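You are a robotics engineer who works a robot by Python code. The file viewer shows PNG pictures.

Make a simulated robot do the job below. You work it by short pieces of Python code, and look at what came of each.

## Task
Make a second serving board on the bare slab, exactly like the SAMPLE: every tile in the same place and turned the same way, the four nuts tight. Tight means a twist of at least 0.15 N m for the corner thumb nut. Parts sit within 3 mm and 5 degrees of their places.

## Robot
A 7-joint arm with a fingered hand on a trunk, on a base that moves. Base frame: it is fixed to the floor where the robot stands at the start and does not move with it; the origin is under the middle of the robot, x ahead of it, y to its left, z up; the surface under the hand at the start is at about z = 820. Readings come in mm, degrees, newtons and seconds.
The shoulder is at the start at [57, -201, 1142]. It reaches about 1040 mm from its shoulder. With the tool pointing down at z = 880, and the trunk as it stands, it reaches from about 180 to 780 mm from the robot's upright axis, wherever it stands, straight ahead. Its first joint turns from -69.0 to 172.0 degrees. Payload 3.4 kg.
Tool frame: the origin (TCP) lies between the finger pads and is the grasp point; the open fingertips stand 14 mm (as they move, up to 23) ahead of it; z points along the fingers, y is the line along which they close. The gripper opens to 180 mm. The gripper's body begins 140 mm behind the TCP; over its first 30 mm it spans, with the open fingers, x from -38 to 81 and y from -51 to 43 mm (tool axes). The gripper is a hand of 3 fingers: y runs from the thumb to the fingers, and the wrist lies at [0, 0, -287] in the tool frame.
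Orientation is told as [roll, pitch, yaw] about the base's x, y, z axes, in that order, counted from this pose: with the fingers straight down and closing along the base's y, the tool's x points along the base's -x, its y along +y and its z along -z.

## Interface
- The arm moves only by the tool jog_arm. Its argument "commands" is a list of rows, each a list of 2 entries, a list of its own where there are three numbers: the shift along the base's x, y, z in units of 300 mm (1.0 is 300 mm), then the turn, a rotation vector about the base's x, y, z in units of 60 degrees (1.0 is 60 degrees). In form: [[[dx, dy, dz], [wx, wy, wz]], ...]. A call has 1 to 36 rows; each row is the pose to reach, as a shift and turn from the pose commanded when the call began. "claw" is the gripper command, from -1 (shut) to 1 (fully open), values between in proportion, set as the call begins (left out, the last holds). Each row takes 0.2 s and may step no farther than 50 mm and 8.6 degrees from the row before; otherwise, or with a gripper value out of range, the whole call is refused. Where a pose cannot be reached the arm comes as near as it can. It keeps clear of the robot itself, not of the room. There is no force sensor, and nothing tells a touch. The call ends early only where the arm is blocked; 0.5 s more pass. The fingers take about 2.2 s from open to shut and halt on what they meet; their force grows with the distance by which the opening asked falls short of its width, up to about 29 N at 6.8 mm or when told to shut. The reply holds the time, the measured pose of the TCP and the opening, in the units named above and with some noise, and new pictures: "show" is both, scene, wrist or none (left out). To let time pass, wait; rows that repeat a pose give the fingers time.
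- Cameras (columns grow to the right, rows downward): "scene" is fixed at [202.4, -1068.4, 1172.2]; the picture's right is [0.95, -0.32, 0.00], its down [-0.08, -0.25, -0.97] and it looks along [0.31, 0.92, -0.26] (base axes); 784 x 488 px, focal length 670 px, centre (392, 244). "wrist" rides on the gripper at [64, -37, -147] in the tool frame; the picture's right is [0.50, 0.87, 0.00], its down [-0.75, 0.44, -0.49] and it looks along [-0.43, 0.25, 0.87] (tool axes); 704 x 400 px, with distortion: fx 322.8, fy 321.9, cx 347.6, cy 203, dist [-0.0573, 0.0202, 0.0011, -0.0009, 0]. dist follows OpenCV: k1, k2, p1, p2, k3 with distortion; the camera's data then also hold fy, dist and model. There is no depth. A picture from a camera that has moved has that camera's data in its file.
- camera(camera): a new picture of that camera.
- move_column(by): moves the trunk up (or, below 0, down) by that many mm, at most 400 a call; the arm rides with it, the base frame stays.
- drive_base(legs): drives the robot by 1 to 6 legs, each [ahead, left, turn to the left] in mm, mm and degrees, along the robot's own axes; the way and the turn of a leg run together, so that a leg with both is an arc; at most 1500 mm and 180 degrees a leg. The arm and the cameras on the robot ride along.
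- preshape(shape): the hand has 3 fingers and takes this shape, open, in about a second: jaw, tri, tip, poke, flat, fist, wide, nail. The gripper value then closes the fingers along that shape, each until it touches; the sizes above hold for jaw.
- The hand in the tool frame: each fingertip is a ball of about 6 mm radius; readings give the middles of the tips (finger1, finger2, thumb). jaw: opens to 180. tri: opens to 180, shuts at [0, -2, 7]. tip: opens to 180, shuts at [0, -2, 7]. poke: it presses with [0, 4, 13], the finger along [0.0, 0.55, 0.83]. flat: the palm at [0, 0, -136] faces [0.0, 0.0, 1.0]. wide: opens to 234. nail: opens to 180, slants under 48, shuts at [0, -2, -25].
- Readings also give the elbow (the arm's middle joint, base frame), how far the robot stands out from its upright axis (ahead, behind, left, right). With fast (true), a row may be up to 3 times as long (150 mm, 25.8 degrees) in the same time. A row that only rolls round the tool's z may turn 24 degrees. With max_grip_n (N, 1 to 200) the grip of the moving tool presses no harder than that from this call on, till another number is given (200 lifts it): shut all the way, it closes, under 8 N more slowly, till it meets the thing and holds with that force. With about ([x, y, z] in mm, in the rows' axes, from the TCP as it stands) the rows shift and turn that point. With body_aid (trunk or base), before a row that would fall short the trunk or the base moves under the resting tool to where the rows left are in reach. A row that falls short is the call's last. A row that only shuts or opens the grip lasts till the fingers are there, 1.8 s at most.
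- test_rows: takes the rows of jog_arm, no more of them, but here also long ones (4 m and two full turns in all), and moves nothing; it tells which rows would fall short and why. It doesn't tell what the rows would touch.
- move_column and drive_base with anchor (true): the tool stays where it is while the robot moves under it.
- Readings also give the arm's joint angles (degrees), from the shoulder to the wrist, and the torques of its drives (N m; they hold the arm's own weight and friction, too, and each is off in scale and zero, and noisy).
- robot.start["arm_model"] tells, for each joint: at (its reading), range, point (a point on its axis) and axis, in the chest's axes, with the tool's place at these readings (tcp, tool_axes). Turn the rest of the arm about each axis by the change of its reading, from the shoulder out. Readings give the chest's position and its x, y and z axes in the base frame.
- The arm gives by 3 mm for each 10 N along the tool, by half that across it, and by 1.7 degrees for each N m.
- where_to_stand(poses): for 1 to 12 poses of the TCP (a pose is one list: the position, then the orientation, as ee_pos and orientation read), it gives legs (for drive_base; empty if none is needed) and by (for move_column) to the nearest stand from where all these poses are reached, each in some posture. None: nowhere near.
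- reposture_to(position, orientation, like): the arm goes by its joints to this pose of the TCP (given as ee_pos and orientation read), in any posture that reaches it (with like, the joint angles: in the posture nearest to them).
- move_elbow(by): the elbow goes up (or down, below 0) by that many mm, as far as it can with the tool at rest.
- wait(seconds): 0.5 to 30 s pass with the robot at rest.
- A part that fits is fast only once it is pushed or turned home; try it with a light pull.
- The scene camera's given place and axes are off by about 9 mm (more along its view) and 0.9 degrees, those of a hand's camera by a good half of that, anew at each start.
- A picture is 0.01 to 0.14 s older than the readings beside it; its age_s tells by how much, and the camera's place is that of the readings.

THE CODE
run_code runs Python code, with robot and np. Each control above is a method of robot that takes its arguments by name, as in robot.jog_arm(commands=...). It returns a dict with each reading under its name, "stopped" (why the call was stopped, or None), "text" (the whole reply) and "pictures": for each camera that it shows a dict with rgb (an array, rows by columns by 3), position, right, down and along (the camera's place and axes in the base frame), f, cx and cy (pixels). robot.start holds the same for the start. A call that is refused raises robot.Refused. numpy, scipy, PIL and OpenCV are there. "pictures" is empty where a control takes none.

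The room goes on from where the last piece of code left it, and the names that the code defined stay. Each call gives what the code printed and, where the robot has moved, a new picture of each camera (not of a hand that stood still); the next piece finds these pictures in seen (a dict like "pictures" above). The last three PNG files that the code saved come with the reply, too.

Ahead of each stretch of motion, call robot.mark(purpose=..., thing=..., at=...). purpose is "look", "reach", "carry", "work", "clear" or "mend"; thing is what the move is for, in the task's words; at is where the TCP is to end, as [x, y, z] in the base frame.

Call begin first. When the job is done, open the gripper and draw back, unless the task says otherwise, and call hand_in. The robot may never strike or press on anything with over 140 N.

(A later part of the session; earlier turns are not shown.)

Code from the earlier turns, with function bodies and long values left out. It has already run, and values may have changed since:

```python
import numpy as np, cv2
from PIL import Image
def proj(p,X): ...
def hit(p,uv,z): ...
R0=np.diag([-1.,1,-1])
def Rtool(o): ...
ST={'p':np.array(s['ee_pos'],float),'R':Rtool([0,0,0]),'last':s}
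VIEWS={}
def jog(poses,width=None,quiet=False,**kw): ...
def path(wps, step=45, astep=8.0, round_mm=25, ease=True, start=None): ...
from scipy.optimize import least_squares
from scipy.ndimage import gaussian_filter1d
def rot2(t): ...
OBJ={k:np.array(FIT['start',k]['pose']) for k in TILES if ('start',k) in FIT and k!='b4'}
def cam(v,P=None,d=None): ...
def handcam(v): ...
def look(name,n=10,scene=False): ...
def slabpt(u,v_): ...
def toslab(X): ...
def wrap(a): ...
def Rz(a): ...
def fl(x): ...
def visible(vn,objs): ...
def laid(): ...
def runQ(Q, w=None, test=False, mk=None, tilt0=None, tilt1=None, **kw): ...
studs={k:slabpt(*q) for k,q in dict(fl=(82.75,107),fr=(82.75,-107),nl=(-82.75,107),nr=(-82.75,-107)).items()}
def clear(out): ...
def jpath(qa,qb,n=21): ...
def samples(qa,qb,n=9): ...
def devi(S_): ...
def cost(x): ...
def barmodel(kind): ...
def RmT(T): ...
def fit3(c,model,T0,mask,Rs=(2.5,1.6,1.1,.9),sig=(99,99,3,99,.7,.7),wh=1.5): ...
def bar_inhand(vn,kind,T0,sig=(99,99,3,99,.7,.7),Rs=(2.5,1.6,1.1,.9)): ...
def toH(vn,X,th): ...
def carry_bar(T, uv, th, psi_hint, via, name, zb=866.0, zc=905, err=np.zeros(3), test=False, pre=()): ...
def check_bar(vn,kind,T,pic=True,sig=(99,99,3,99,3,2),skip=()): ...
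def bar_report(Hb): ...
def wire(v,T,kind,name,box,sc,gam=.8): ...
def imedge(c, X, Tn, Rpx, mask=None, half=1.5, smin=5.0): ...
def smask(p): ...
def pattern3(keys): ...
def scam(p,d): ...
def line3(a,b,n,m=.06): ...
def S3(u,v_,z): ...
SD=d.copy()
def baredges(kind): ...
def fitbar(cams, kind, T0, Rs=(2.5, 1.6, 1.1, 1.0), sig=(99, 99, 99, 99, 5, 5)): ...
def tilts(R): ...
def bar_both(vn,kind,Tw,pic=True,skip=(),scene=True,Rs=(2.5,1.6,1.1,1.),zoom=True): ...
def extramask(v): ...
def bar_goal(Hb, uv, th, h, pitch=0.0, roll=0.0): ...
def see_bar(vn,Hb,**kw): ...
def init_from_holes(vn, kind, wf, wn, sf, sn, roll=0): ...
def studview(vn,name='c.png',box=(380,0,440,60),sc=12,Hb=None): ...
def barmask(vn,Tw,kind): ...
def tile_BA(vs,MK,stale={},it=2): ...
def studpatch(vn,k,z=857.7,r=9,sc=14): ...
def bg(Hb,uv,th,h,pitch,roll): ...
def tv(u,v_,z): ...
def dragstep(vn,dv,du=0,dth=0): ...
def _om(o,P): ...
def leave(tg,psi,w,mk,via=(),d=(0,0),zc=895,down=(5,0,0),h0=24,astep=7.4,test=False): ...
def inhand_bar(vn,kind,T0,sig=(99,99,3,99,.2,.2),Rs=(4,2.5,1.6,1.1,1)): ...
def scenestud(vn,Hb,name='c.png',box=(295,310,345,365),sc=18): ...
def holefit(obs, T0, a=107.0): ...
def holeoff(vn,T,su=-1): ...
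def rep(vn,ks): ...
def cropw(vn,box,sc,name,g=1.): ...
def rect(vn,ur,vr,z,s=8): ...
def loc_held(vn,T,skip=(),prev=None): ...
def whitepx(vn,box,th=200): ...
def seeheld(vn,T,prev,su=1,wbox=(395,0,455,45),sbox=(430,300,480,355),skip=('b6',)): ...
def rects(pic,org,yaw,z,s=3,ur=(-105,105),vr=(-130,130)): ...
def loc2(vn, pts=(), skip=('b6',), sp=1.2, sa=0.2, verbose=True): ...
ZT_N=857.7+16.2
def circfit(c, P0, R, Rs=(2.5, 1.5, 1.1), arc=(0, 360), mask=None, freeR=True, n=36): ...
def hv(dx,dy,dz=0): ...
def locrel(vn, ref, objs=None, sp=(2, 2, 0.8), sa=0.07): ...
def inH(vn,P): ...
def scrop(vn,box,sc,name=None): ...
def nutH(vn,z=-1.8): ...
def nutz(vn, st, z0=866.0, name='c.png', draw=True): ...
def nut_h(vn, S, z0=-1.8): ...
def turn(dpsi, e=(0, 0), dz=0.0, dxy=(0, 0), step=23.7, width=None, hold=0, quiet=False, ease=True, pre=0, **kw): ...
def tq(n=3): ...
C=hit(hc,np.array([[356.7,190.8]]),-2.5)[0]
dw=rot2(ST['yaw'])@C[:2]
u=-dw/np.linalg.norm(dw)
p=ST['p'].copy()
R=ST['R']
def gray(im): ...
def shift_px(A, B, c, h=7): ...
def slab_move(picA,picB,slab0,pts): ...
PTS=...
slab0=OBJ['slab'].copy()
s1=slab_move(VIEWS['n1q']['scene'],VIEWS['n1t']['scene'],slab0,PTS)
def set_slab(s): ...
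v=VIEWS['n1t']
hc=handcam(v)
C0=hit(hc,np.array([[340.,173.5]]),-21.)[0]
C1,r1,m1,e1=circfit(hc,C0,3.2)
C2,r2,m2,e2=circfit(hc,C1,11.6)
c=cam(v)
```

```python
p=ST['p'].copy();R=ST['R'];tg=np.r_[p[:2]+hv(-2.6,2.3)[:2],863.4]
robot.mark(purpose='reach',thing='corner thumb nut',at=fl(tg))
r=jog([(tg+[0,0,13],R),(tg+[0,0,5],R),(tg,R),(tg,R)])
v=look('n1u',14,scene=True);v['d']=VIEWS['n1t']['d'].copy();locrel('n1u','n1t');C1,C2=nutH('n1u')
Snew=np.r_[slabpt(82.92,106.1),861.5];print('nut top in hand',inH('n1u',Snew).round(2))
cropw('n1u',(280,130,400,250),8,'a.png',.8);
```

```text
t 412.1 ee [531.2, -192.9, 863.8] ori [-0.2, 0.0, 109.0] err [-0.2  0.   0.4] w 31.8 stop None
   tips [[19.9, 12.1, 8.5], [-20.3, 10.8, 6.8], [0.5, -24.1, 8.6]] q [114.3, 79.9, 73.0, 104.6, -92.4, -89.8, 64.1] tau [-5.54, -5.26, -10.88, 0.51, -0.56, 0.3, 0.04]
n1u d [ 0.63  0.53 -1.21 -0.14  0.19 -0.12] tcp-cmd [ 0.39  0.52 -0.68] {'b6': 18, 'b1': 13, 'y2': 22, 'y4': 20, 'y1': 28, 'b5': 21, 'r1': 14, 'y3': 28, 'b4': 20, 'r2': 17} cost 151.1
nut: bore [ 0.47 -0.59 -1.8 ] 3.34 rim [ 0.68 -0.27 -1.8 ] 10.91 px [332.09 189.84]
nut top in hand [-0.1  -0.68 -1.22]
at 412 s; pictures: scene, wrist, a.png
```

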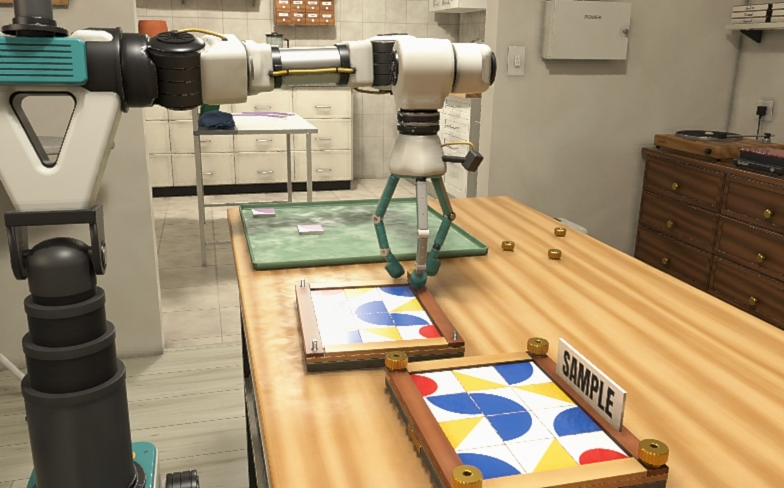

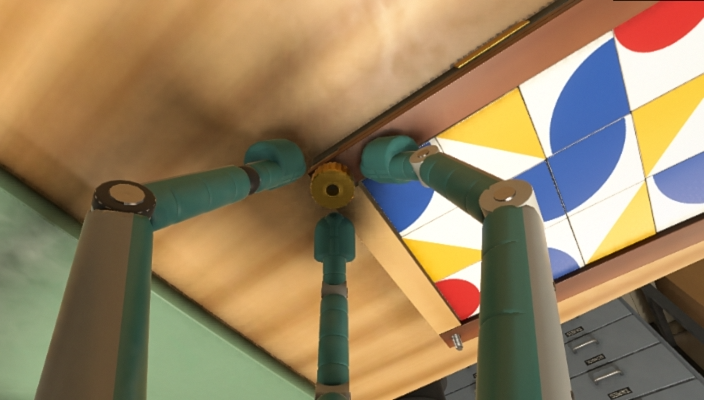

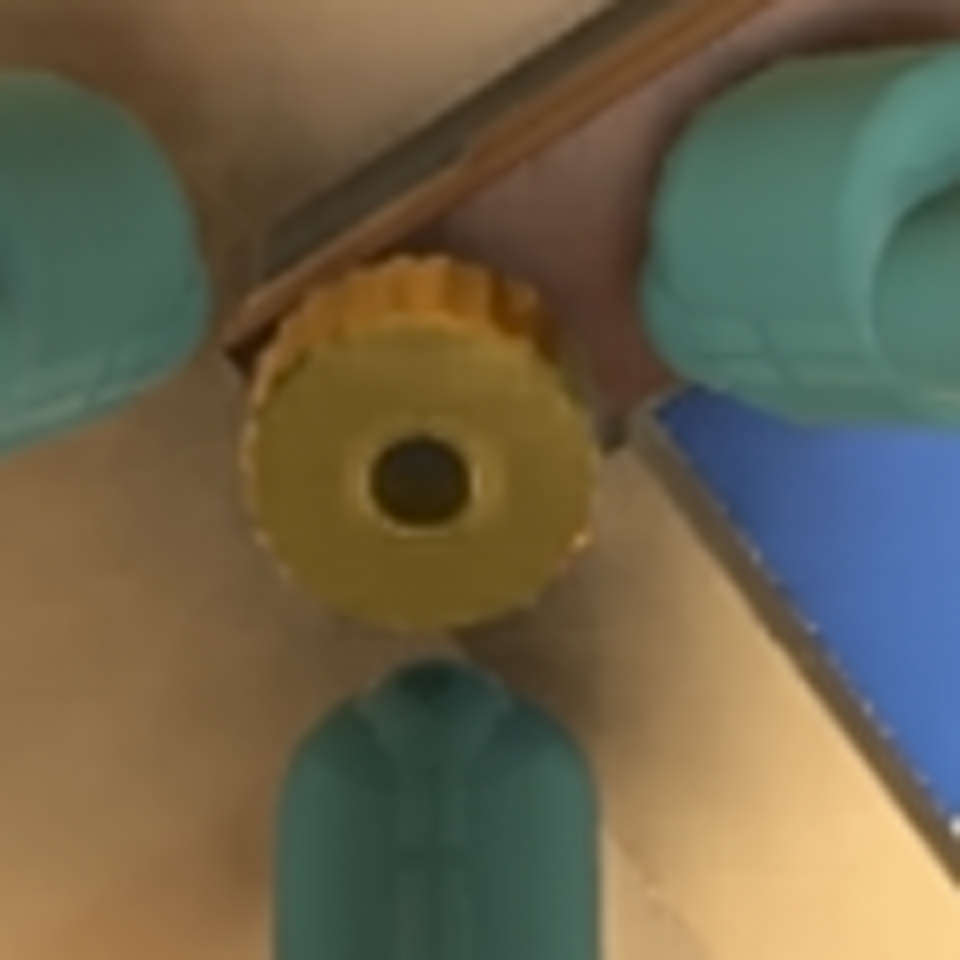

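```python
def defl(r):
    t=np.array(r['fingertips'])[:,:2];a=np.radians([30,150,-90]);U=np.c_[np.cos(a),np.sin(a)];V=np.c_[np.sin(a),-np.cos(a)]
    return (t*U).sum(1),(t*V).sum(1)
def side(r): T=r['joint torques'];return np.hypot(T[4]+.68,T[5]-.22)/.29
def line(r,tag=''):
    rho,dl=defl(r);print(tag,'t %.1f w %.1f rho %s lat %s z %s side %.1f N yawerr %.1f tau7 %.2f err %s'%(r['t'],r['width'],rho.round(1),dl.round(1),np.array(r['fingertips'])[:,2],side(r),wrap(r['orientation'][2]-ST['yaw']),r['joint torques'][6],(np.array(r['ee_pos'])-ST['p']).round(1)))
robot.mark(purpose='work',thing='corner thumb nut',at=fl(ST['p']))
r=jog([(ST['p'].copy(),ST['R'])],17,max_grip_n=200,quiet=True);line(r,'closed');look('tw0',3);ims=[cropw('tw0',(285,135,385,235),5,None,.8)];tot=0
for i in range(4):
    if side(r)>7: break
    r=turn(-10,(0.1,-.4),0,step=10,ease=False,quiet=True);tot+=10;line(r,str(tot));look('tw%d'%(i+1),3);ims.append(cropw('tw%d'%(i+1),(285,135,385,235),5,None,.8))
    if defl(r)[1].max()>6.5 or r['joint torques'][6]>.36: break
r=jog([(ST['p'].copy(),ST['R'])],33,max_grip_n=200,quiet=True);line(r,'open');look('n1v',10,scene=True);ims.append(cropw('n1v',(285,135,385,235),5,None,.8))
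while len(ims)<6: ims.append(ims[-1]*0)
Image.fromarray(np.vstack([np.hstack(ims[:3]),np.hstack(ims[3:6])])).save('a.png')
```

```text
closed t 413.4 w 20.3 rho [15.9 15.3 16.2] lat [-0.4  1.1 -0.6] z [6.8 7.  6.4] side 0.9 N yawerr 0.0 tau7 0.01 err [-0.5 -0.5  0.1]
10 t 414.3 w 20.5 rho [15.1 15.3 16.2] lat [ 2.4  2.7 -0.6] z [6.7 5.4 6.4] side 2.4 N yawerr 0.3 tau7 0.18 err [ 0.8  1.  -0.2]
20 t 415.8 w 20.9 rho [14.4 14.1 15.3] lat [ 1.5  0.9 -0.3] z [7.1 5.8 5.3] side 2.4 N yawerr 0.4 tau7 0.17 err [0.9 0.5 0. ]
30 t 416.7 w 20.9 rho [14.4 14.8 15.3] lat [ 1.5 -3.   0.7] z [7.1 6.1 5.9] side 5.6 N yawerr 0.7 tau7 0.31 err [ 1.3  0.5 -0.1]
40 t 417.6 w 21.6 rho [13.9 16.  15.3] lat [2.  0.3 0.7] z [6.6 7.5 5.9] side 4.9 N yawerr 0.4 tau7 0.25 err [ 1.1 -1.5  0. ]
open t 419.8 w 33.3 rho [22.7 23.4 22.9] lat [ 0.6 -0.   0. ] z [6.8 6.8 7.4] side 0.4 N yawerr 0.0 tau7 0.13 err [-0.5 -0.6 -0.7]
at 420 s; pictures: scene, wrist, a.png
```

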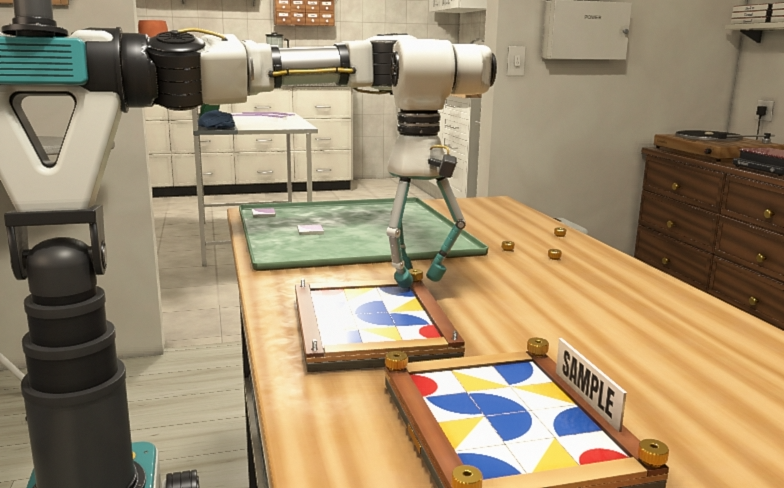

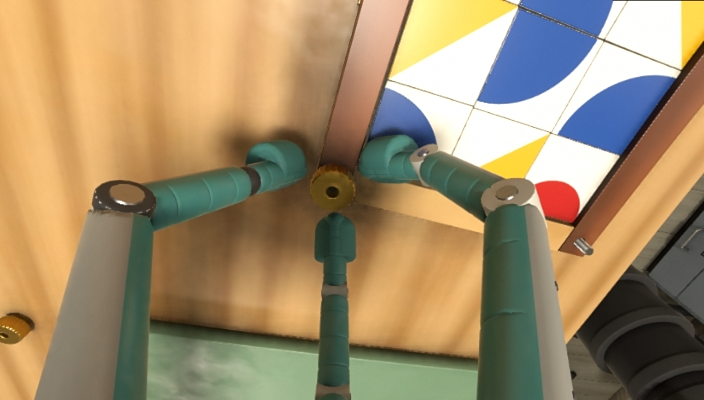

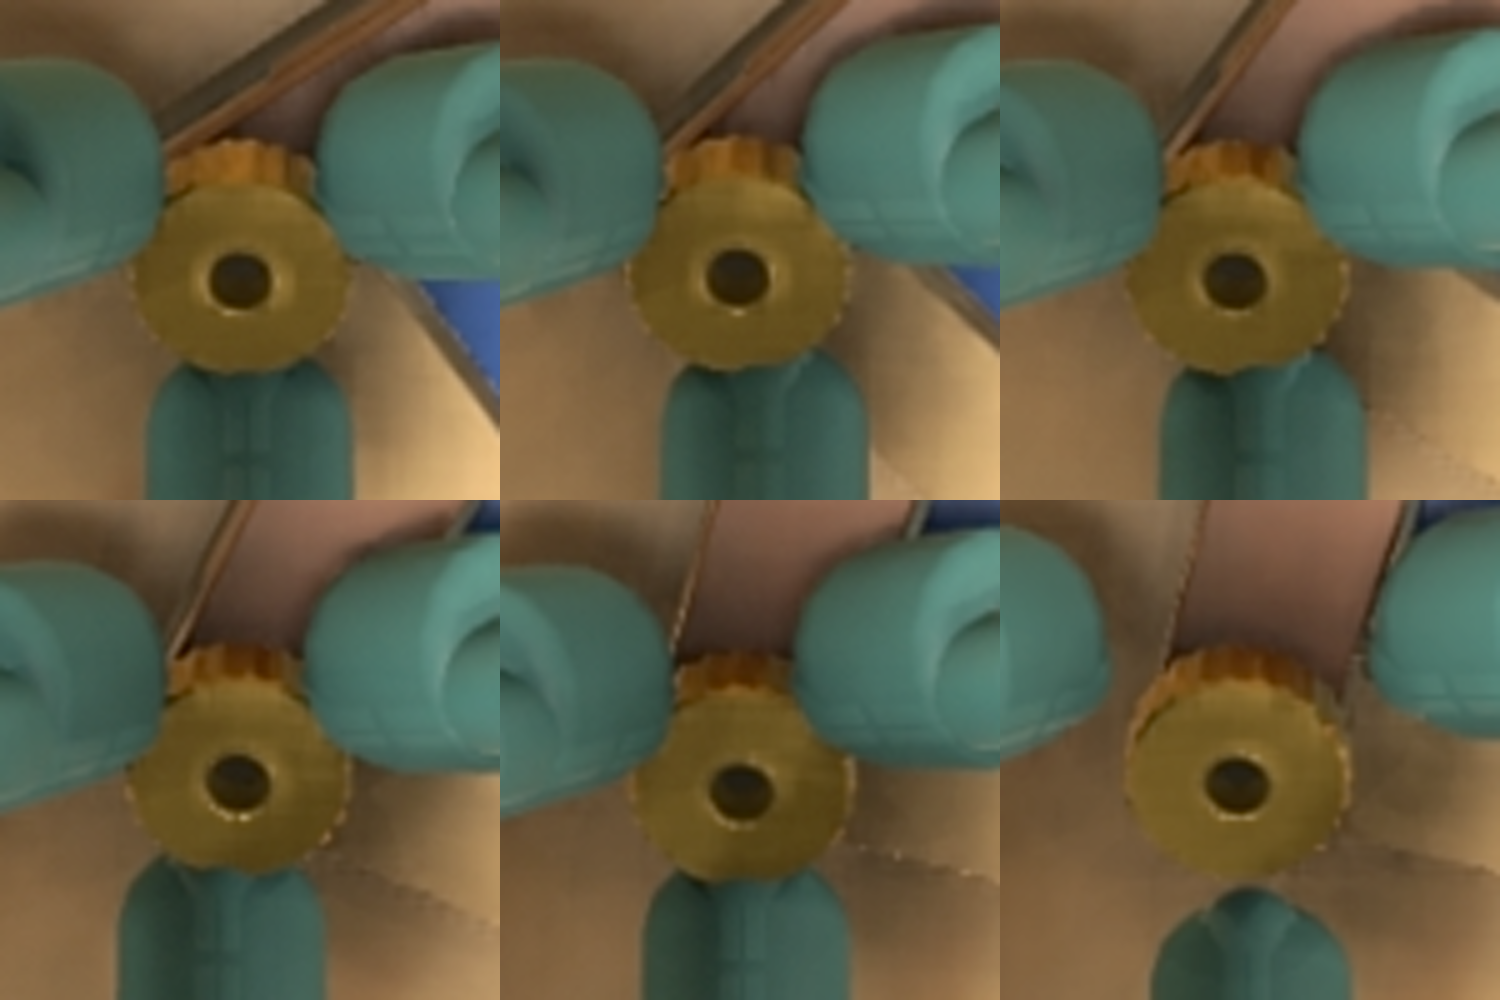

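```python
def unroll(vn,z0=-1.8,arc=(165,255),R=11.8,s=8):
    v=VIEWS[vn];hc=handcam(v);C=hit(hc,np.array([[333.,191.]]),z0)[0];C1,r1,m1,e1=circfit(hc,C,3.25,Rs=(4,2.5,1.5,1.1))
    a=np.radians(np.arange(arc[0],arc[1],1/s));zz=np.arange(-11,1.5,.1)
    P=np.stack([C1[0]+R*np.cos(a)[None]+0*zz[:,None],C1[1]+R*np.sin(a)[None]+0*zz[:,None],z0+zz[:,None]+0*a[None]],-1)
    uv=proj(hc,P.reshape(-1,3)).astype(np.float32).reshape(P.shape[:2]+(2,));return cv2.remap(v['rgb'].astype(np.float32),uv[...,0],uv[...,1],cv2.INTER_CUBIC),np.degrees(a),zz
rows=[]
for k in['n1u','tw0','tw1','tw2','tw3','tw4','n1v']:
    im,a,zz=unroll(k,arc=(175,245));psi=VIEWS[k]['ori'][2];g=im[(zz>-8)&(zz<-2)].mean((0,2));g=g-gaussian_filter1d(g,60);w=np.hanning(len(g))
    out=[]
    for N in(24,28,30,32): z=(g*w*np.exp(-1j*N*np.radians(a+psi))).sum()/w.sum();out.append((N,round(abs(z),1),round(-np.degrees(np.angle(z))/N,1)))
    print(k,psi,out);sh=int(round((psi-69)*8));can=np.zeros((im.shape[0],im.shape[1]+340,3));can[:,max(sh,0):max(sh,0)+im.shape[1]]=im;rows.append(can)
Image.fromarray(np.clip(np.vstack(rows)*1.5,0,255).astype(np.uint8)).save('a.png')
```

```text
n1u 109.0 [(24, np.float64(3.0), np.float64(1.2)), (28, np.float64(1.6), np.float64(-5.9)), (30, np.float64(0.8), np.float64(3.3)), (32, np.float64(0.2), np.float64(0.4))]
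tw0 109.0 [(24, np.float64(2.0), np.float64(1.9)), (28, np.float64(1.0), np.float64(-6.4)), (30, np.float64(0.9), np.float64(2.1)), (32, np.float64(0.9), np.float64(-1.2))]
tw1 99.3 [(24, np.float64(2.7), np.float64(0.4)), (28, np.float64(1.8), np.float64(5.5)), (30, np.float64(1.2), np.float64(1.7)), (32, np.float64(0.7), np.float64(-1.1))]
tw2 89.4 [(24, np.float64(2.6), np.float64(-4.9)), (28, np.float64(1.3), np.float64(0.2)), (30, np.float64(0.7), np.float64(-3.9)), (32, np.float64(0.2), np.float64(3.0))]
tw3 79.7 [(24, np.float64(2.6), np.float64(0.1)), (28, np.float64(1.1), np.float64(3.8)), (30, np.float64(0.4), np.float64(-0.1)), (32, np.float64(0.4), np.float64(-0.6))]
tw4 69.4 [(24, np.float64(0.7), np.float64(-1.8)), (28, np.float64(0.4), np.float64(1.8)), (30, np.float64(0.4), np.float64(-3.0)), (32, np.float64(0.4), np.float64(3.5))]
n1v 69.0 [(24, np.float64(2.0), np.float64(-0.5)), (28, np.float64(0.7), np.float64(0.9)), (30, np.float64(0.1), np.float64(4.4)), (32, np.float64(0.5), np.float64(-3.1))]
at 420 s; pictures: a.png
```

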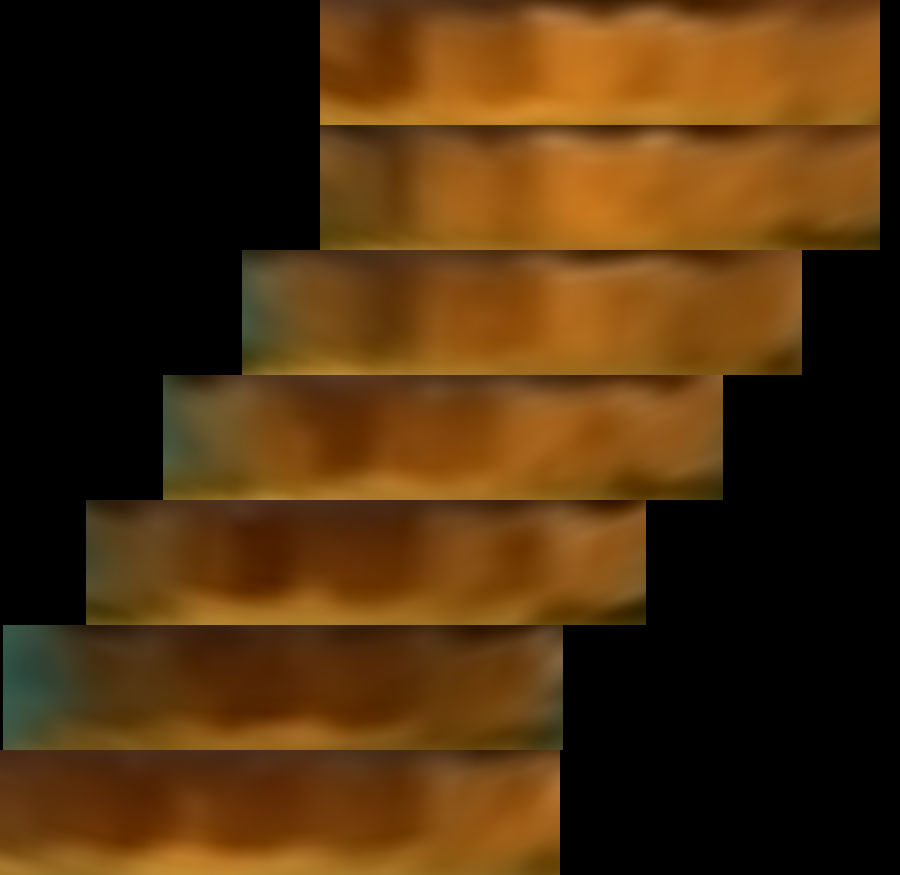

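```python
def hop(tg,psi,w,mk,via=(),zc=895,up=(4,12),down=(10,3,0,0),astep=7.8,step=44,test=False,**kw):
    p=ST['p'].copy();y=ST['yaw'];tg=np.array(tg,float);p0=p+[0,0,up[-1]]
    pts=[np.r_[p[:2],max(zc-10,p0[2]+10)]]+[np.r_[q[:2],zc] for q in via]+[np.r_[tg[:2],max(min(zc-10,tg[2]+42),tg[2]+down[0]+8)]]
    Ls=np.r_[0,np.cumsum([np.linalg.norm(pts[i+1]-pts[i]) for i in range(len(pts)-1)])]
    f0=min(6,abs(psi-y)/10)*np.sign(psi-y)
    wps=[(q,y+f0+(psi-y-2*f0)*l/Ls[-1]) for q,l in zip(pts,Ls)]+[(tg+[0,0,down[0]],psi)]
    Q=path(wps,round_mm=16,start=(p0,y),astep=astep,step=step)
    Q=np.vstack([np.r_[p+[0,0,d],y] for d in up]+[Q]+[np.r_[tg+[0,0,d],psi] for d in down[1:]])
    return runQ(Q,w,test,mk,**kw)
s2=slab_move(VIEWS['n1t']['scene'],VIEWS['n1v']['scene'],OBJ['slab'],PTS);print((s2-OBJ['slab']).round(2))
tg=np.array([783.9+.5,-6.6,840.])
r=hop(tg,-150,37,('reach','corner thumb nut',tg),via=[(660,-100)])
v=look('n2a',12,scene=True);v['d']=np.zeros(6);cropw('n2a',(255,110,425,270),6,'a.png',.8)
zt=835.2-cam(v)['tcp'][2];print(zt);C1,C2=nutH('n2a',zt)
```

```text
[([0.0, 0.0], 0.99), ([0.0, 0.0], 1.0), ([0.0, 0.0], 1.0), ([0.0, 0.0], 1.0), ([0.0, 0.0], 1.0), ([0.0, 0.0], 1.0), ([0.0, 0.0], 1.0), ([-0.12, 0.0], 1.0)] res [-0.01, -0.0, -0.02, -0.0, -0.02, -0.0, -0.02, -0.0, -0.02, -0.0, -0.01, -0.0, -0.02, -0.0, 0.11, -0.0]
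[-0.01  0.01 -0.  ]
t 425.1 ee [786.3, -6.7, 840.0] ori [0.4, 0.0, -150.0] err [ 1.9 -0.1  0. ] w 37.7 stop None
   tips [[22.3, 12.1, 7.0], [-21.4, 11.7, 6.8], [-0.1, -25.1, 6.5]] q [110.4, 60.5, 87.5, 76.6, -97.9, -82.6, 11.2] tau [3.01, -5.12, -11.13, -0.37, -0.65, 0.26, 0.05]
-4.897991156114131
nut: bore [ 3.46 -0.29 -4.9 ] 3.8 rim [ 3.64 -0.16 -4.9 ] 11.27 px [330.07 191.78]
at 425 s; pictures: scene, wrist, a.png
```

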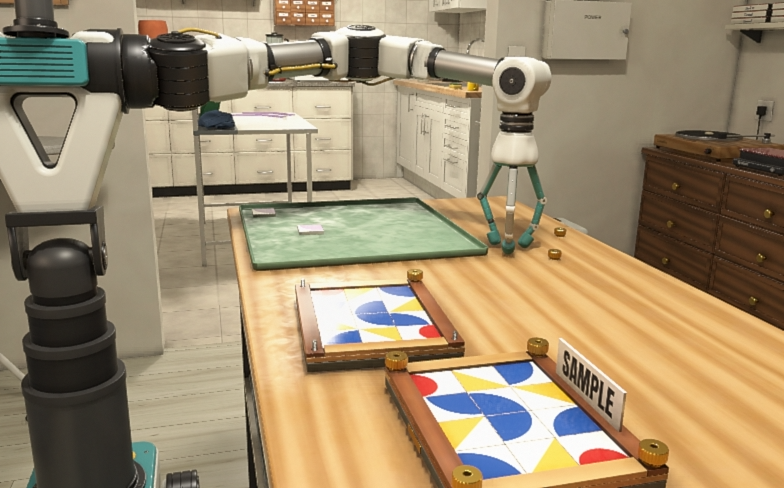

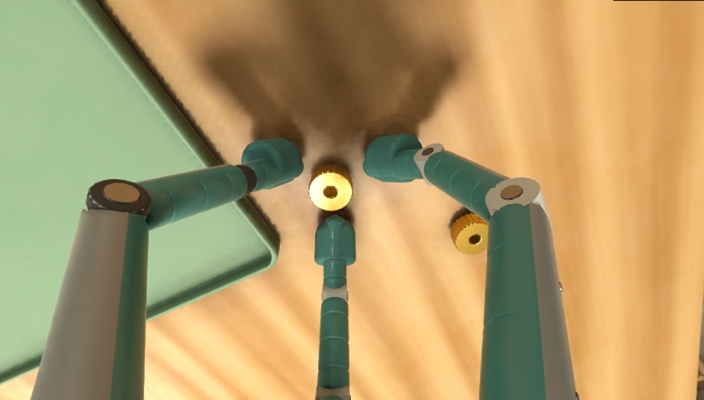

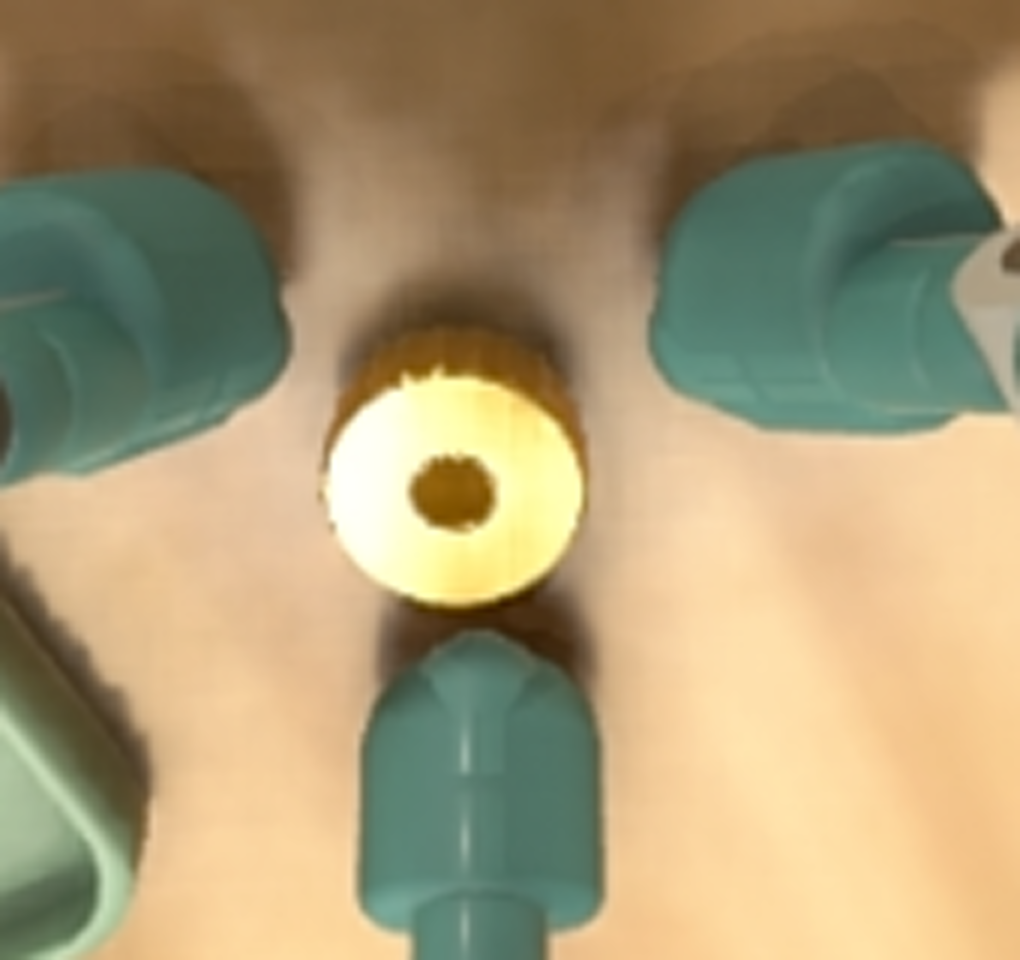

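```python
c=cam(VIEWS['n2a']);N3=hit(c,np.array([[475.,239.]]),835.2)[0];print('n3',N3.round(1))
def pinch(C,dz):
    p=ST['p']+hv(C[0]*.9,C[1]*.9,dz);R=ST['R'];jog([(p,R),(p,R)],quiet=True)
    r=jog([(p,R),(p,R)],17,max_grip_n=8,quiet=True);line(r,'pinched');return r
r=pinch((3.5,-.25),-3.0);print(r['ee_pos']);ZP=r['ee_pos'][2]
look('n2b',8);nutH('n2b')
tg=np.r_[studs['nr']-[1.2,.3],ZT_N+27]
r=hop(tg,-68,None,('carry','corner thumb nut',np.r_[studs['nr'],867]),via=[(700,-80),(430,-310)],zc=908,down=(3,0,0))
v=look('n2c',14,scene=True);cropw('n2c',(280,115,400,235),8,'a.png',.8);scrop('n2c',(280,280,350,360),12,'c.png');nutH('n2c');
```

```text
n3 [840.5 -79.1 835.2]
pinched t 427.1 w 24.0 rho [15.3 15.  16.4] lat [-0.5 -1.   0.9] z [5.4 6.2 6.1] side 0.2 N yawerr 0.0 tau7 0.03 err [1.  1.3 0.5]
[782.6, -6.7, 837.5]
nut: bore [ 0.85 -0.48 -1.8 ] 3.75 rim [ 0.99 -0.22 -1.8 ] 11.34 px [331.93 190.5 ]
t 432.2 ee [339.3, -383.7, 902.6] ori [-0.3, -0.1, -68.0] err [-1.1 -0.2  1.7] w 23.2 stop None
   tips [[14.2, 6.8, 5.8], [-13.5, 6.6, 6.2], [-0.9, -16.4, 6.1]] q [110.8, 120.3, 62.5, 88.2, -82.2, -105.3, -139.7] tau [-18.48, -2.65, -11.19, 2.25, -0.76, 0.26, 0.01]
nut: bore [ 0.77 -0.22 -1.8 ] 3.35 rim [ 0.55 -0.45 -1.8 ] 11.47 px [332.44 190.6 ]
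at 432 s; pictures: scene, wrist, a.png, c.png
```

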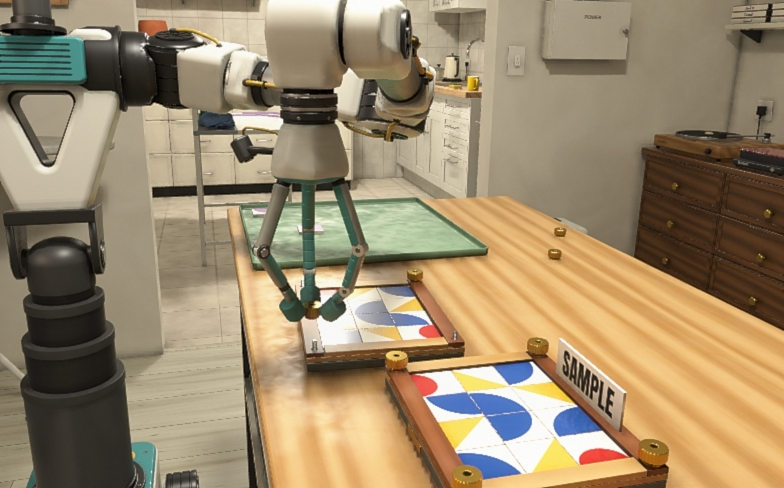

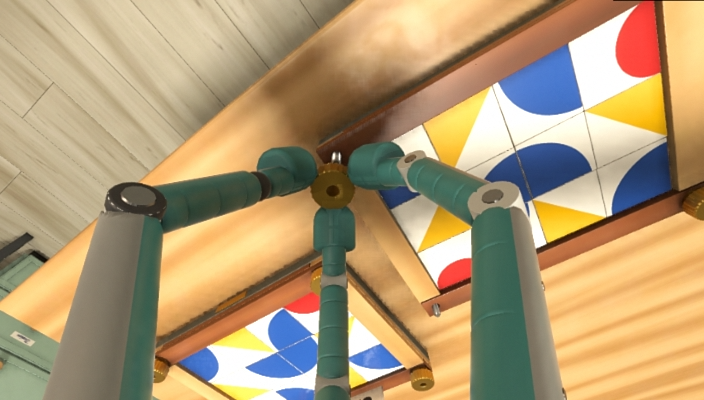

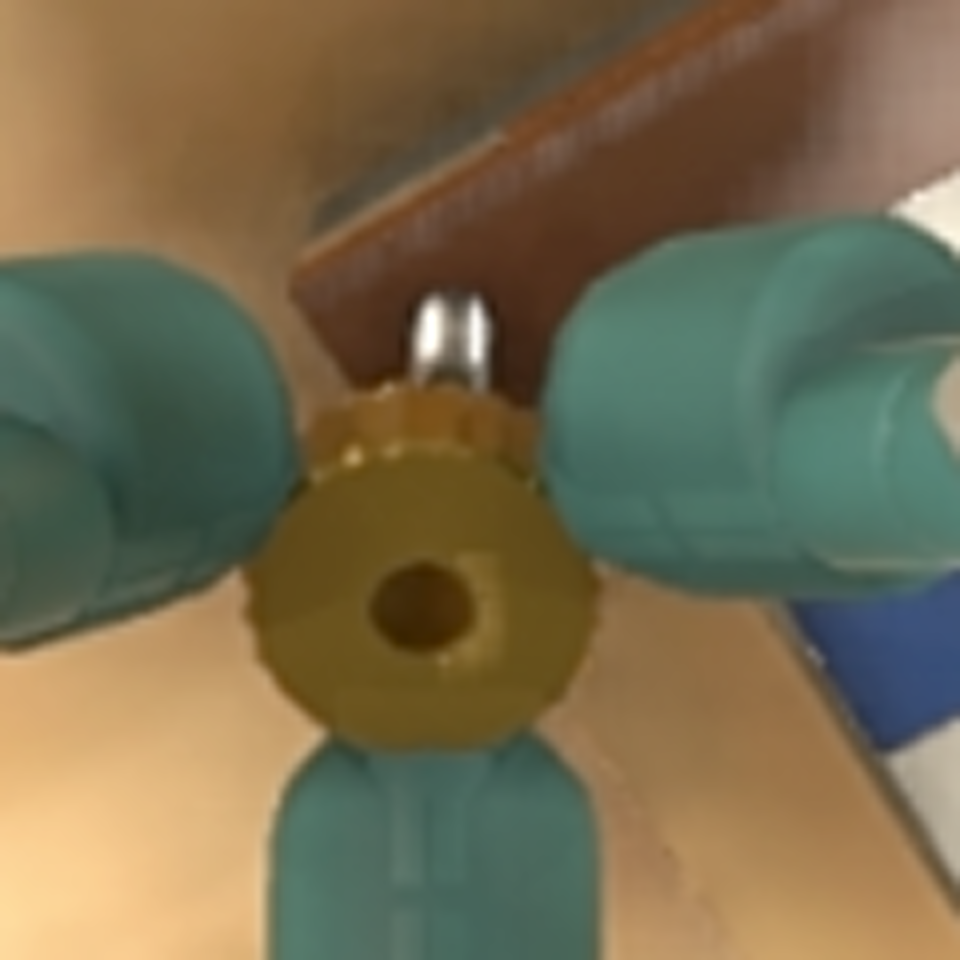

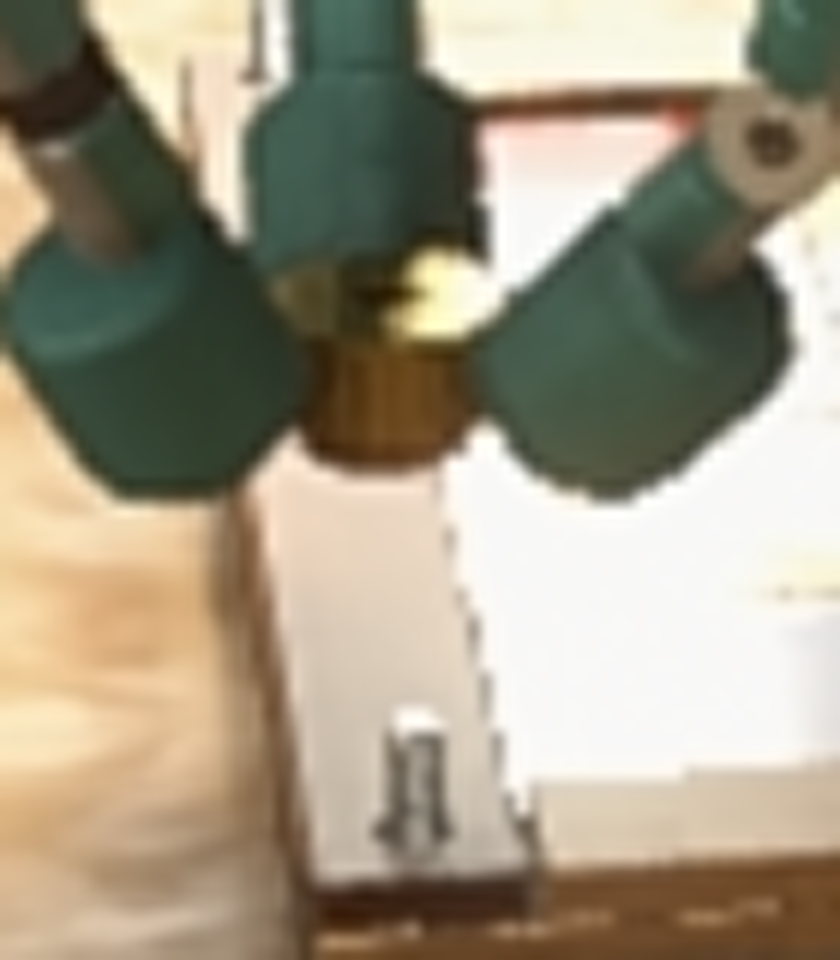

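```python
def scene_off(vn,nut_px,stud_px,st):
    # sideways offset (across the scene camera's view) and height of the nut's top over the stud tip
    c=scam(VIEWS[vn]['scene'],SD);S=np.r_[studs[st],857.7];a=S[:2]-c['position'][:2];a/=np.linalg.norm(a);rt=np.array([a[1],-a[0]]);o=[]
    for px in(nut_px,stud_px):
        A=hit(c,np.array([px],float),850.)[0];d=A-c['position'];t=((S[:2]-c['position'][:2])@a)/(d[:2]@a);o.append(c['position']+t*d)
    d=o[0]-o[1];print('scene: nut is %.2f to the right of the stud, its top %.2f above the tip; right in H ='%(d[:2]@rt,d[2]),(rot2(-ST['yaw'])@rt).round(2),'stud vs model',((o[1]-S)[:2]@rt).round(2),(o[1]-S)[2].round(2));return d[:2]@rt,d[2]
scene_off('n2c',(280+385/12-.5,280+297/12-.5),(280+416/12-.5,280+718/12-.5),'nr')
v=VIEWS['n2c'];v['d']=np.zeros(6);F=loc2('n2c',skip=(),sa=.12);rep('n2c',visible('n2c',laid()));c=cam(v)
S=hit(c,np.array([[335.9,162.75]]),857.7)[0];print('by ray',toslab(S).round(2),inH('n2c',S).round(2),'model',inH('n2c',np.r_[studs['nr'],857.7]).round(2))
hc=handcam(v);print([hit(hc,np.array([[335.9,162.75]]),z)[0].round(2).tolist() for z in(-42,-44,-46)])
studview('n2c','a.png',(420,295,455,325),20)
```

```text
scene: nut is -2.21 to the right of the stud, its top 42.58 above the tip; right in H = [0.55 0.83] stud vs model -0.04 1.31
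n2c d [ 0.44  1.85 -1.87  0.19 -0.28 -0.14] tcp-cmd [-0.73  1.84 -0.36] ori [ 5.000e-02 -1.400e-01 -6.814e+01] {'b2': 15, 'b6': 32, 'y2': 25, 'y4': 26, 'r1': 21, 'y3': 27, 'b3': 32, 'b4': 11, 'r2': 22} cost 185.5
    b2 [-1.7, 24.2, 0.4] | b6 [46.9, 71.7, 0.0] | y2 [-1.4, -71.9, -0.7] | y4 [-1.6, 72.2, -0.1] | r1 [46.9, -72.3, -0.7] | y3 [-48.9, -24.0, -0.3] | b3 [-49.0, 24.5, 0.3] | b4 [-49.3, -72.3, -0.9] | r2 [-49.4, 72.5, -0.0]
by ray [ -83.09 -106.28] [  1.25   1.23 -42.84] model [  2.05   1.17 -42.85]
[[0.94, 1.08, -42.0], [1.67, 1.44, -44.0], [2.41, 1.8, -46.0]]
at 432 s; pictures: a.png
```

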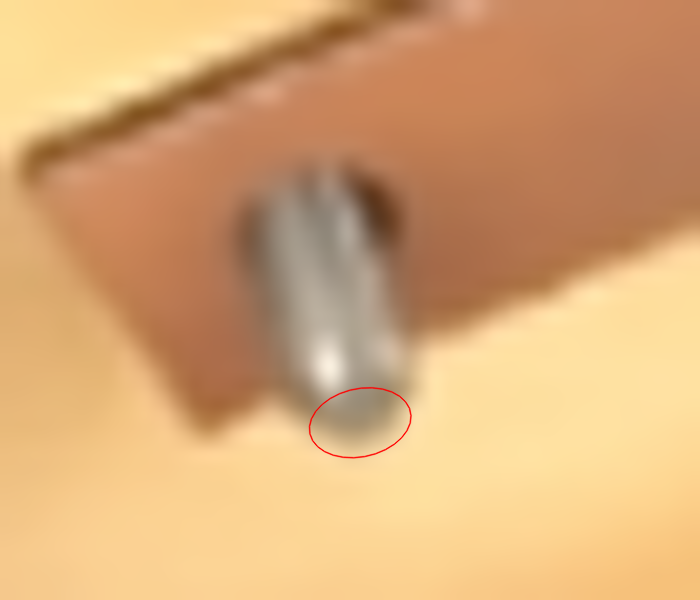

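```python
def fromH(vn,P): c=cam(VIEWS[vn]);return c['tcp']+c['Rt']@R0@np.array(P,float)
Snr=fromH('n2c',(1.85,1.6,-44.4));p=ST['p'].copy();R=ST['R'];d=hv(1.1,1.85)
r=jog([(p+d*.5+[0,0,-8],R),(p+d+[0,0,-18],R),(p+d+[0,0,-25.5],R),(p+d+[0,0,-25.5],R)])
v=look('n2d',14,scene=True);locrel('n2d','n2c');print('stud in hand',inH('n2d',Snr).round(2));nutH('n2d');scrop('n2d',(290,305,340,360),18,'c.png');
```

```text
t 433.2 ee [341.7, -382.5, 876.0] ori [0.1, 0.3, -68.1] err [-0.9  1.3  0.6] w 23.2 stop None
   tips [[12.8, 8.4, 5.4], [-13.5, 6.6, 6.2], [-0.9, -16.4, 6.1]] q [113.0, 120.0, 63.4, 88.0, -81.5, -102.8, -139.3] tau [-17.95, -3.46, -11.17, 2.07, -0.63, 0.17, 0.04]
n2d d [-0.06  1.41 -1.75  0.16 -0.2  -0.04] tcp-cmd [-0.97  2.59 -1.2 ] {'b2': 18, 'b6': 32, 'y2': 25, 'y4': 26, 'y1': 12, 'r1': 19, 'y3': 24, 'b3': 32, 'b4': 14, 'r2': 21} cost 251.5
stud in hand [  1.75  -0.37 -18.04]
nut: bore [ 1.   -0.19 -1.8 ] 3.32 rim [ 0.56 -0.28 -1.8 ] 11.5 px [332.29 190.96]
at 433 s; pictures: scene, wrist, c.png
```

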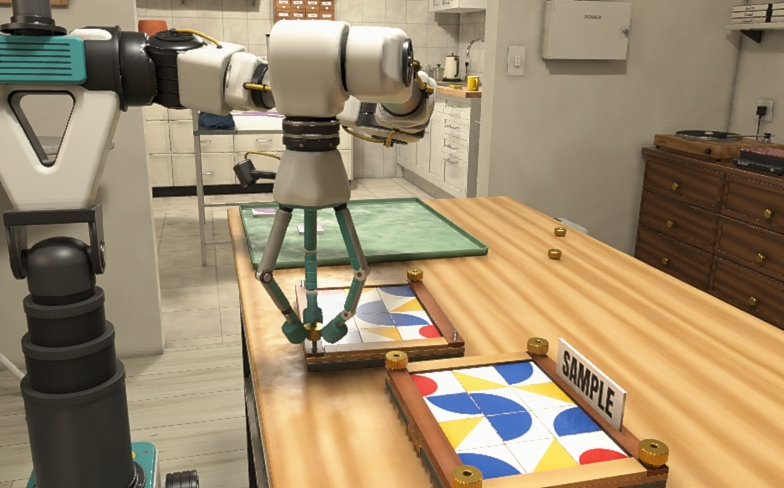

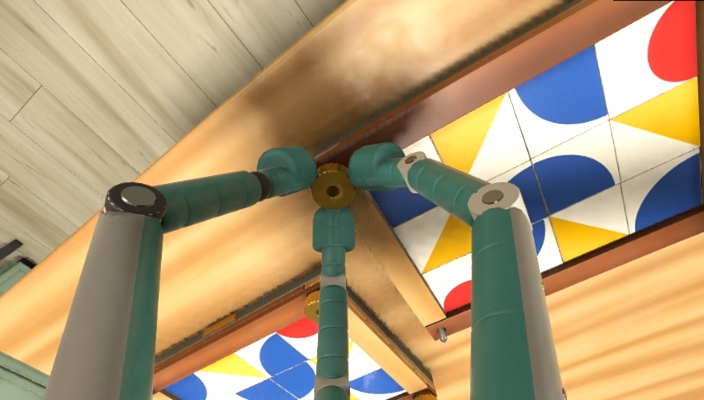

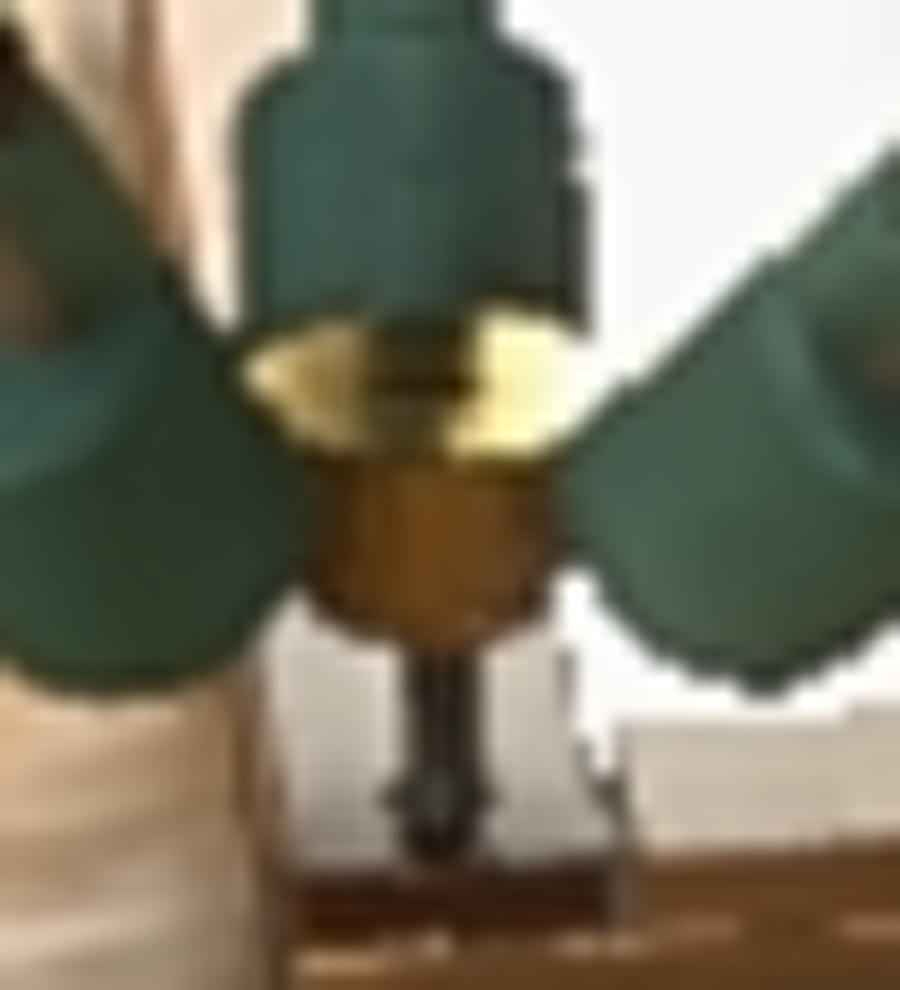

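```python
p=ST['p'].copy();R=ST['R'];d=hv(.85,.05)
r=jog([(p+d+[0,0,-1],R),(p+d+[0,0,-2.8],R),(p+d+[0,0,-4.5],R),(p+d+[0,0,-4.5],R)])
v=look('n2e',14,scene=True);locrel('n2e','n2d');print('stud in hand',inH('n2e',Snr).round(2));nutH('n2e');scrop('n2e',(290,305,340,360),18,'c.png');
```

```text
t 434.2 ee [342.2, -384.2, 871.4] ori [0.0, 0.3, -68.1] err [-0.7  0.4  0.5] w 23.5 stop None
   tips [[13.1, 6.9, 6.6], [-13.5, 6.6, 6.2], [-0.9, -16.4, 6.1]] q [113.3, 120.1, 63.5, 87.7, -81.3, -102.4, -139.0] tau [-17.75, -2.6, -11.14, 2.69, -0.62, 0.27, -0.01]
n2e d [ 0.38  1.69 -1.36  0.15 -0.23 -0.07] tcp-cmd [-0.41  1.84 -0.61] {'b2': 19, 'b6': 22, 'y2': 24, 'y4': 17, 'y1': 14, 'r1': 17, 'y3': 24, 'b3': 30, 'b4': 14, 'r2': 13} cost 240.4
stud in hand [ -0.04  -0.63 -14.15]
nut: bore [ 0.88 -0.36 -1.8 ] 3.32 rim [ 0.47 -0.44 -1.8 ] 11.56 px [332.1  190.64]
at 434 s; pictures: scene, wrist, c.png
```

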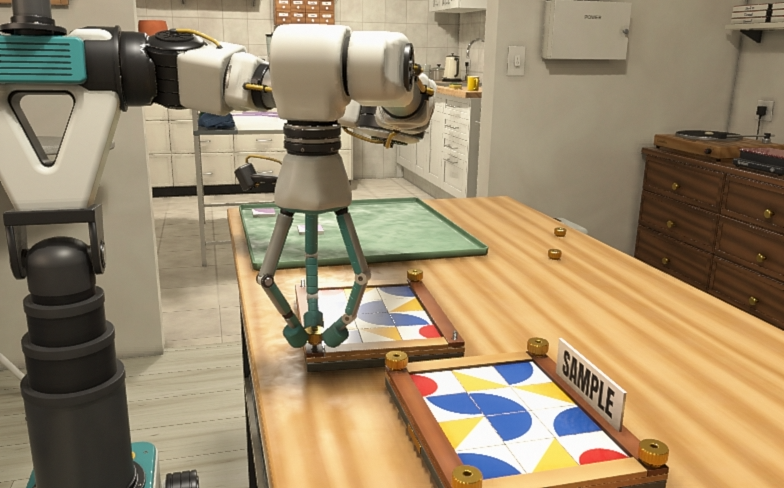

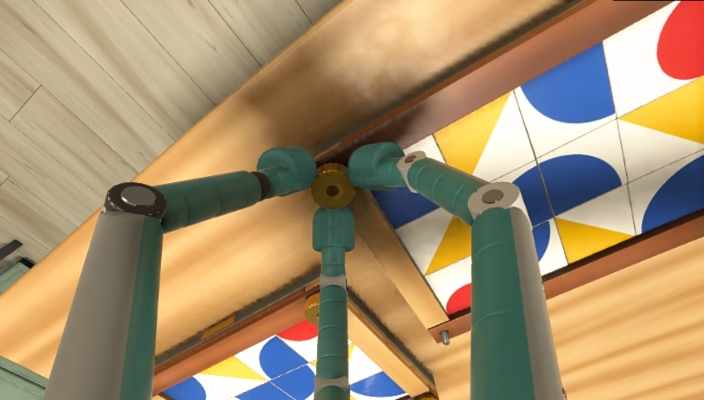

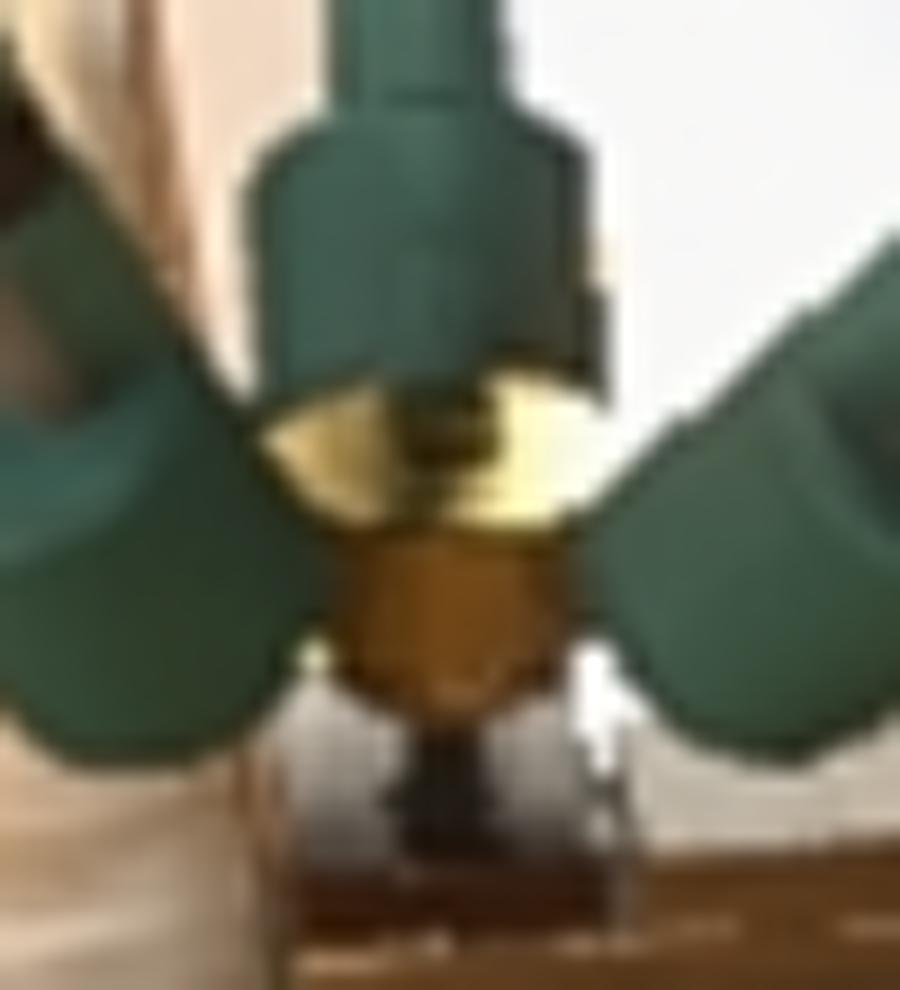

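```python
def turn(dpsi,e=(0,0),dz=0.,dxy=(0,0),step=23.7,width=None,hold=0,quiet=False,ease=True,pre=0,dz0=0.,**kw):
    # roll about the vertical through the hand point e (H frame); dz and dxy are spread over the turn, dz0 over its first rows; pre: leading rows at rest for the fingers
    p0=ST['p'].copy();y0=ST['yaw'];e=np.array(e,float);n=int(np.ceil(abs(dpsi)/step+(.8 if ease else 0)));w=np.ones(n)
    if ease and n>2: w[0]=w[-1]=.6
    s=np.r_[[0.]*pre,np.cumsum(w)/w.sum(),[1.]*hold];rows=[]
    for i,t in enumerate(s):
        d=np.r_[rot2(y0)@e-rot2(y0+dpsi*t)@e+np.array(dxy)*t,dz*t+dz0*np.clip((i+1-pre)/min(4,n),0,1)];rows.append([[float(x) for x in d/300],[0.,0.,float(dpsi*t/60)]])
    if width is not None: kw['claw']=float(np.clip(width/90-1,-1,1))
    try: r=robot.jog_arm(commands=rows,**kw)
    except robot.Refused as ex:
        print('refused:',str(ex)[:160]);r=robot.jog_arm(commands=rows,fast=True,**kw)
    ST['last']=r
    if r['stopped']:
        print('STOPPED',r['text']);ST['p']=np.array(r['ee_pos'],float);ST['R']=Rtool(r['orientation']);ST['yaw']=y0+dpsi+wrap(r['orientation'][2]-y0-dpsi)
    else: ST['p']=p0+d;ST['R']=Rz(dpsi)@ST['R'];ST['yaw']=y0+dpsi
    if not quiet: line(r,'turn %+d'%dpsi);print('      j7',r['joint angles'][6],'tau',r['joint torques'])
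    return r
robot.mark(purpose='work',thing='corner thumb nut',at=fl(np.r_[studs['nr'],863.4]))
j7=ST['last']['joint angles'][6];a=168-j7;print(a)
r=turn(-a,(.7,-.3),-.8,dz0=-4.3,dxy=hv(-.4,-.15)[:2])
look('n2fg',8,scene=True);nutH('n2fg')
C=ST['p'][:2]+rot2(ST['yaw'])@[.7,-.3]
r=turn(336,(0,0),+.5,dxy=C-ST['p'][:2],width=33,max_grip_n=200,pre=1)
v=look('n2f',14,scene=True);v['d']=VIEWS['n2e']['d'].copy();locrel('n2f','n2e');nut_h('n2f',Snr);print(inH('n2f',Snr).round(2))
cropw('n2f',(280,130,400,250),8,'a.png',.8);nutz('n2f','nr');
```

```text
307.0
turn -307 t 437.7 w 23.8 rho [15.  15.6 16.4] lat [-0.4  0.8  0.9] z [6.2 6.1 6.1] side 2.9 N yawerr -0.1 tau7 -0.01 err [-1.2  0.6  1.1]
      j7 167.6 tau [-19.24, -3.75, -11.39, 0.49, 0.12, -0.06, -0.01]
nut: bore [ 1.17 -0.1  -1.8 ] 3.41 rim [ 0.33 -0.39 -1.8 ] 12.08 px [332.27 191.28]
turn +336 t 442.2 w 32.5 rho [22.5 24.  21.7] lat [ 0.1  0.4 -0.5] z [6.8 7.1 6.3] side 0.3 N yawerr 0.1 tau7 0.00 err [-0.8  0.3 -0.8]
      j7 -167.9 tau [-17.6, -3.63, -11.2, 2.45, -0.62, 0.3, 0.0]
n2f d [ 1.77  0.71 -1.15  0.2  -0.26 -0.15] tcp-cmd [ 1.12  1.06 -1.89] {'b6': 8, 'b1': 10, 'y2': 27, 'y4': 19, 'b5': 25, 'r1': 23, 'y3': 12, 'b4': 27, 'r2': 23} cost 73.3
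nut: bore [-1.46  0.27 -1.8 ] 3.39 rim [-1.72  0.51 -1.8 ] 11.48 px [335.32 187.69]
   nut top z 864.21, miss 0.19
[-2.07 -0.33 -8.27]
at 442 s; pictures: scene, wrist, a.png, c.png
```

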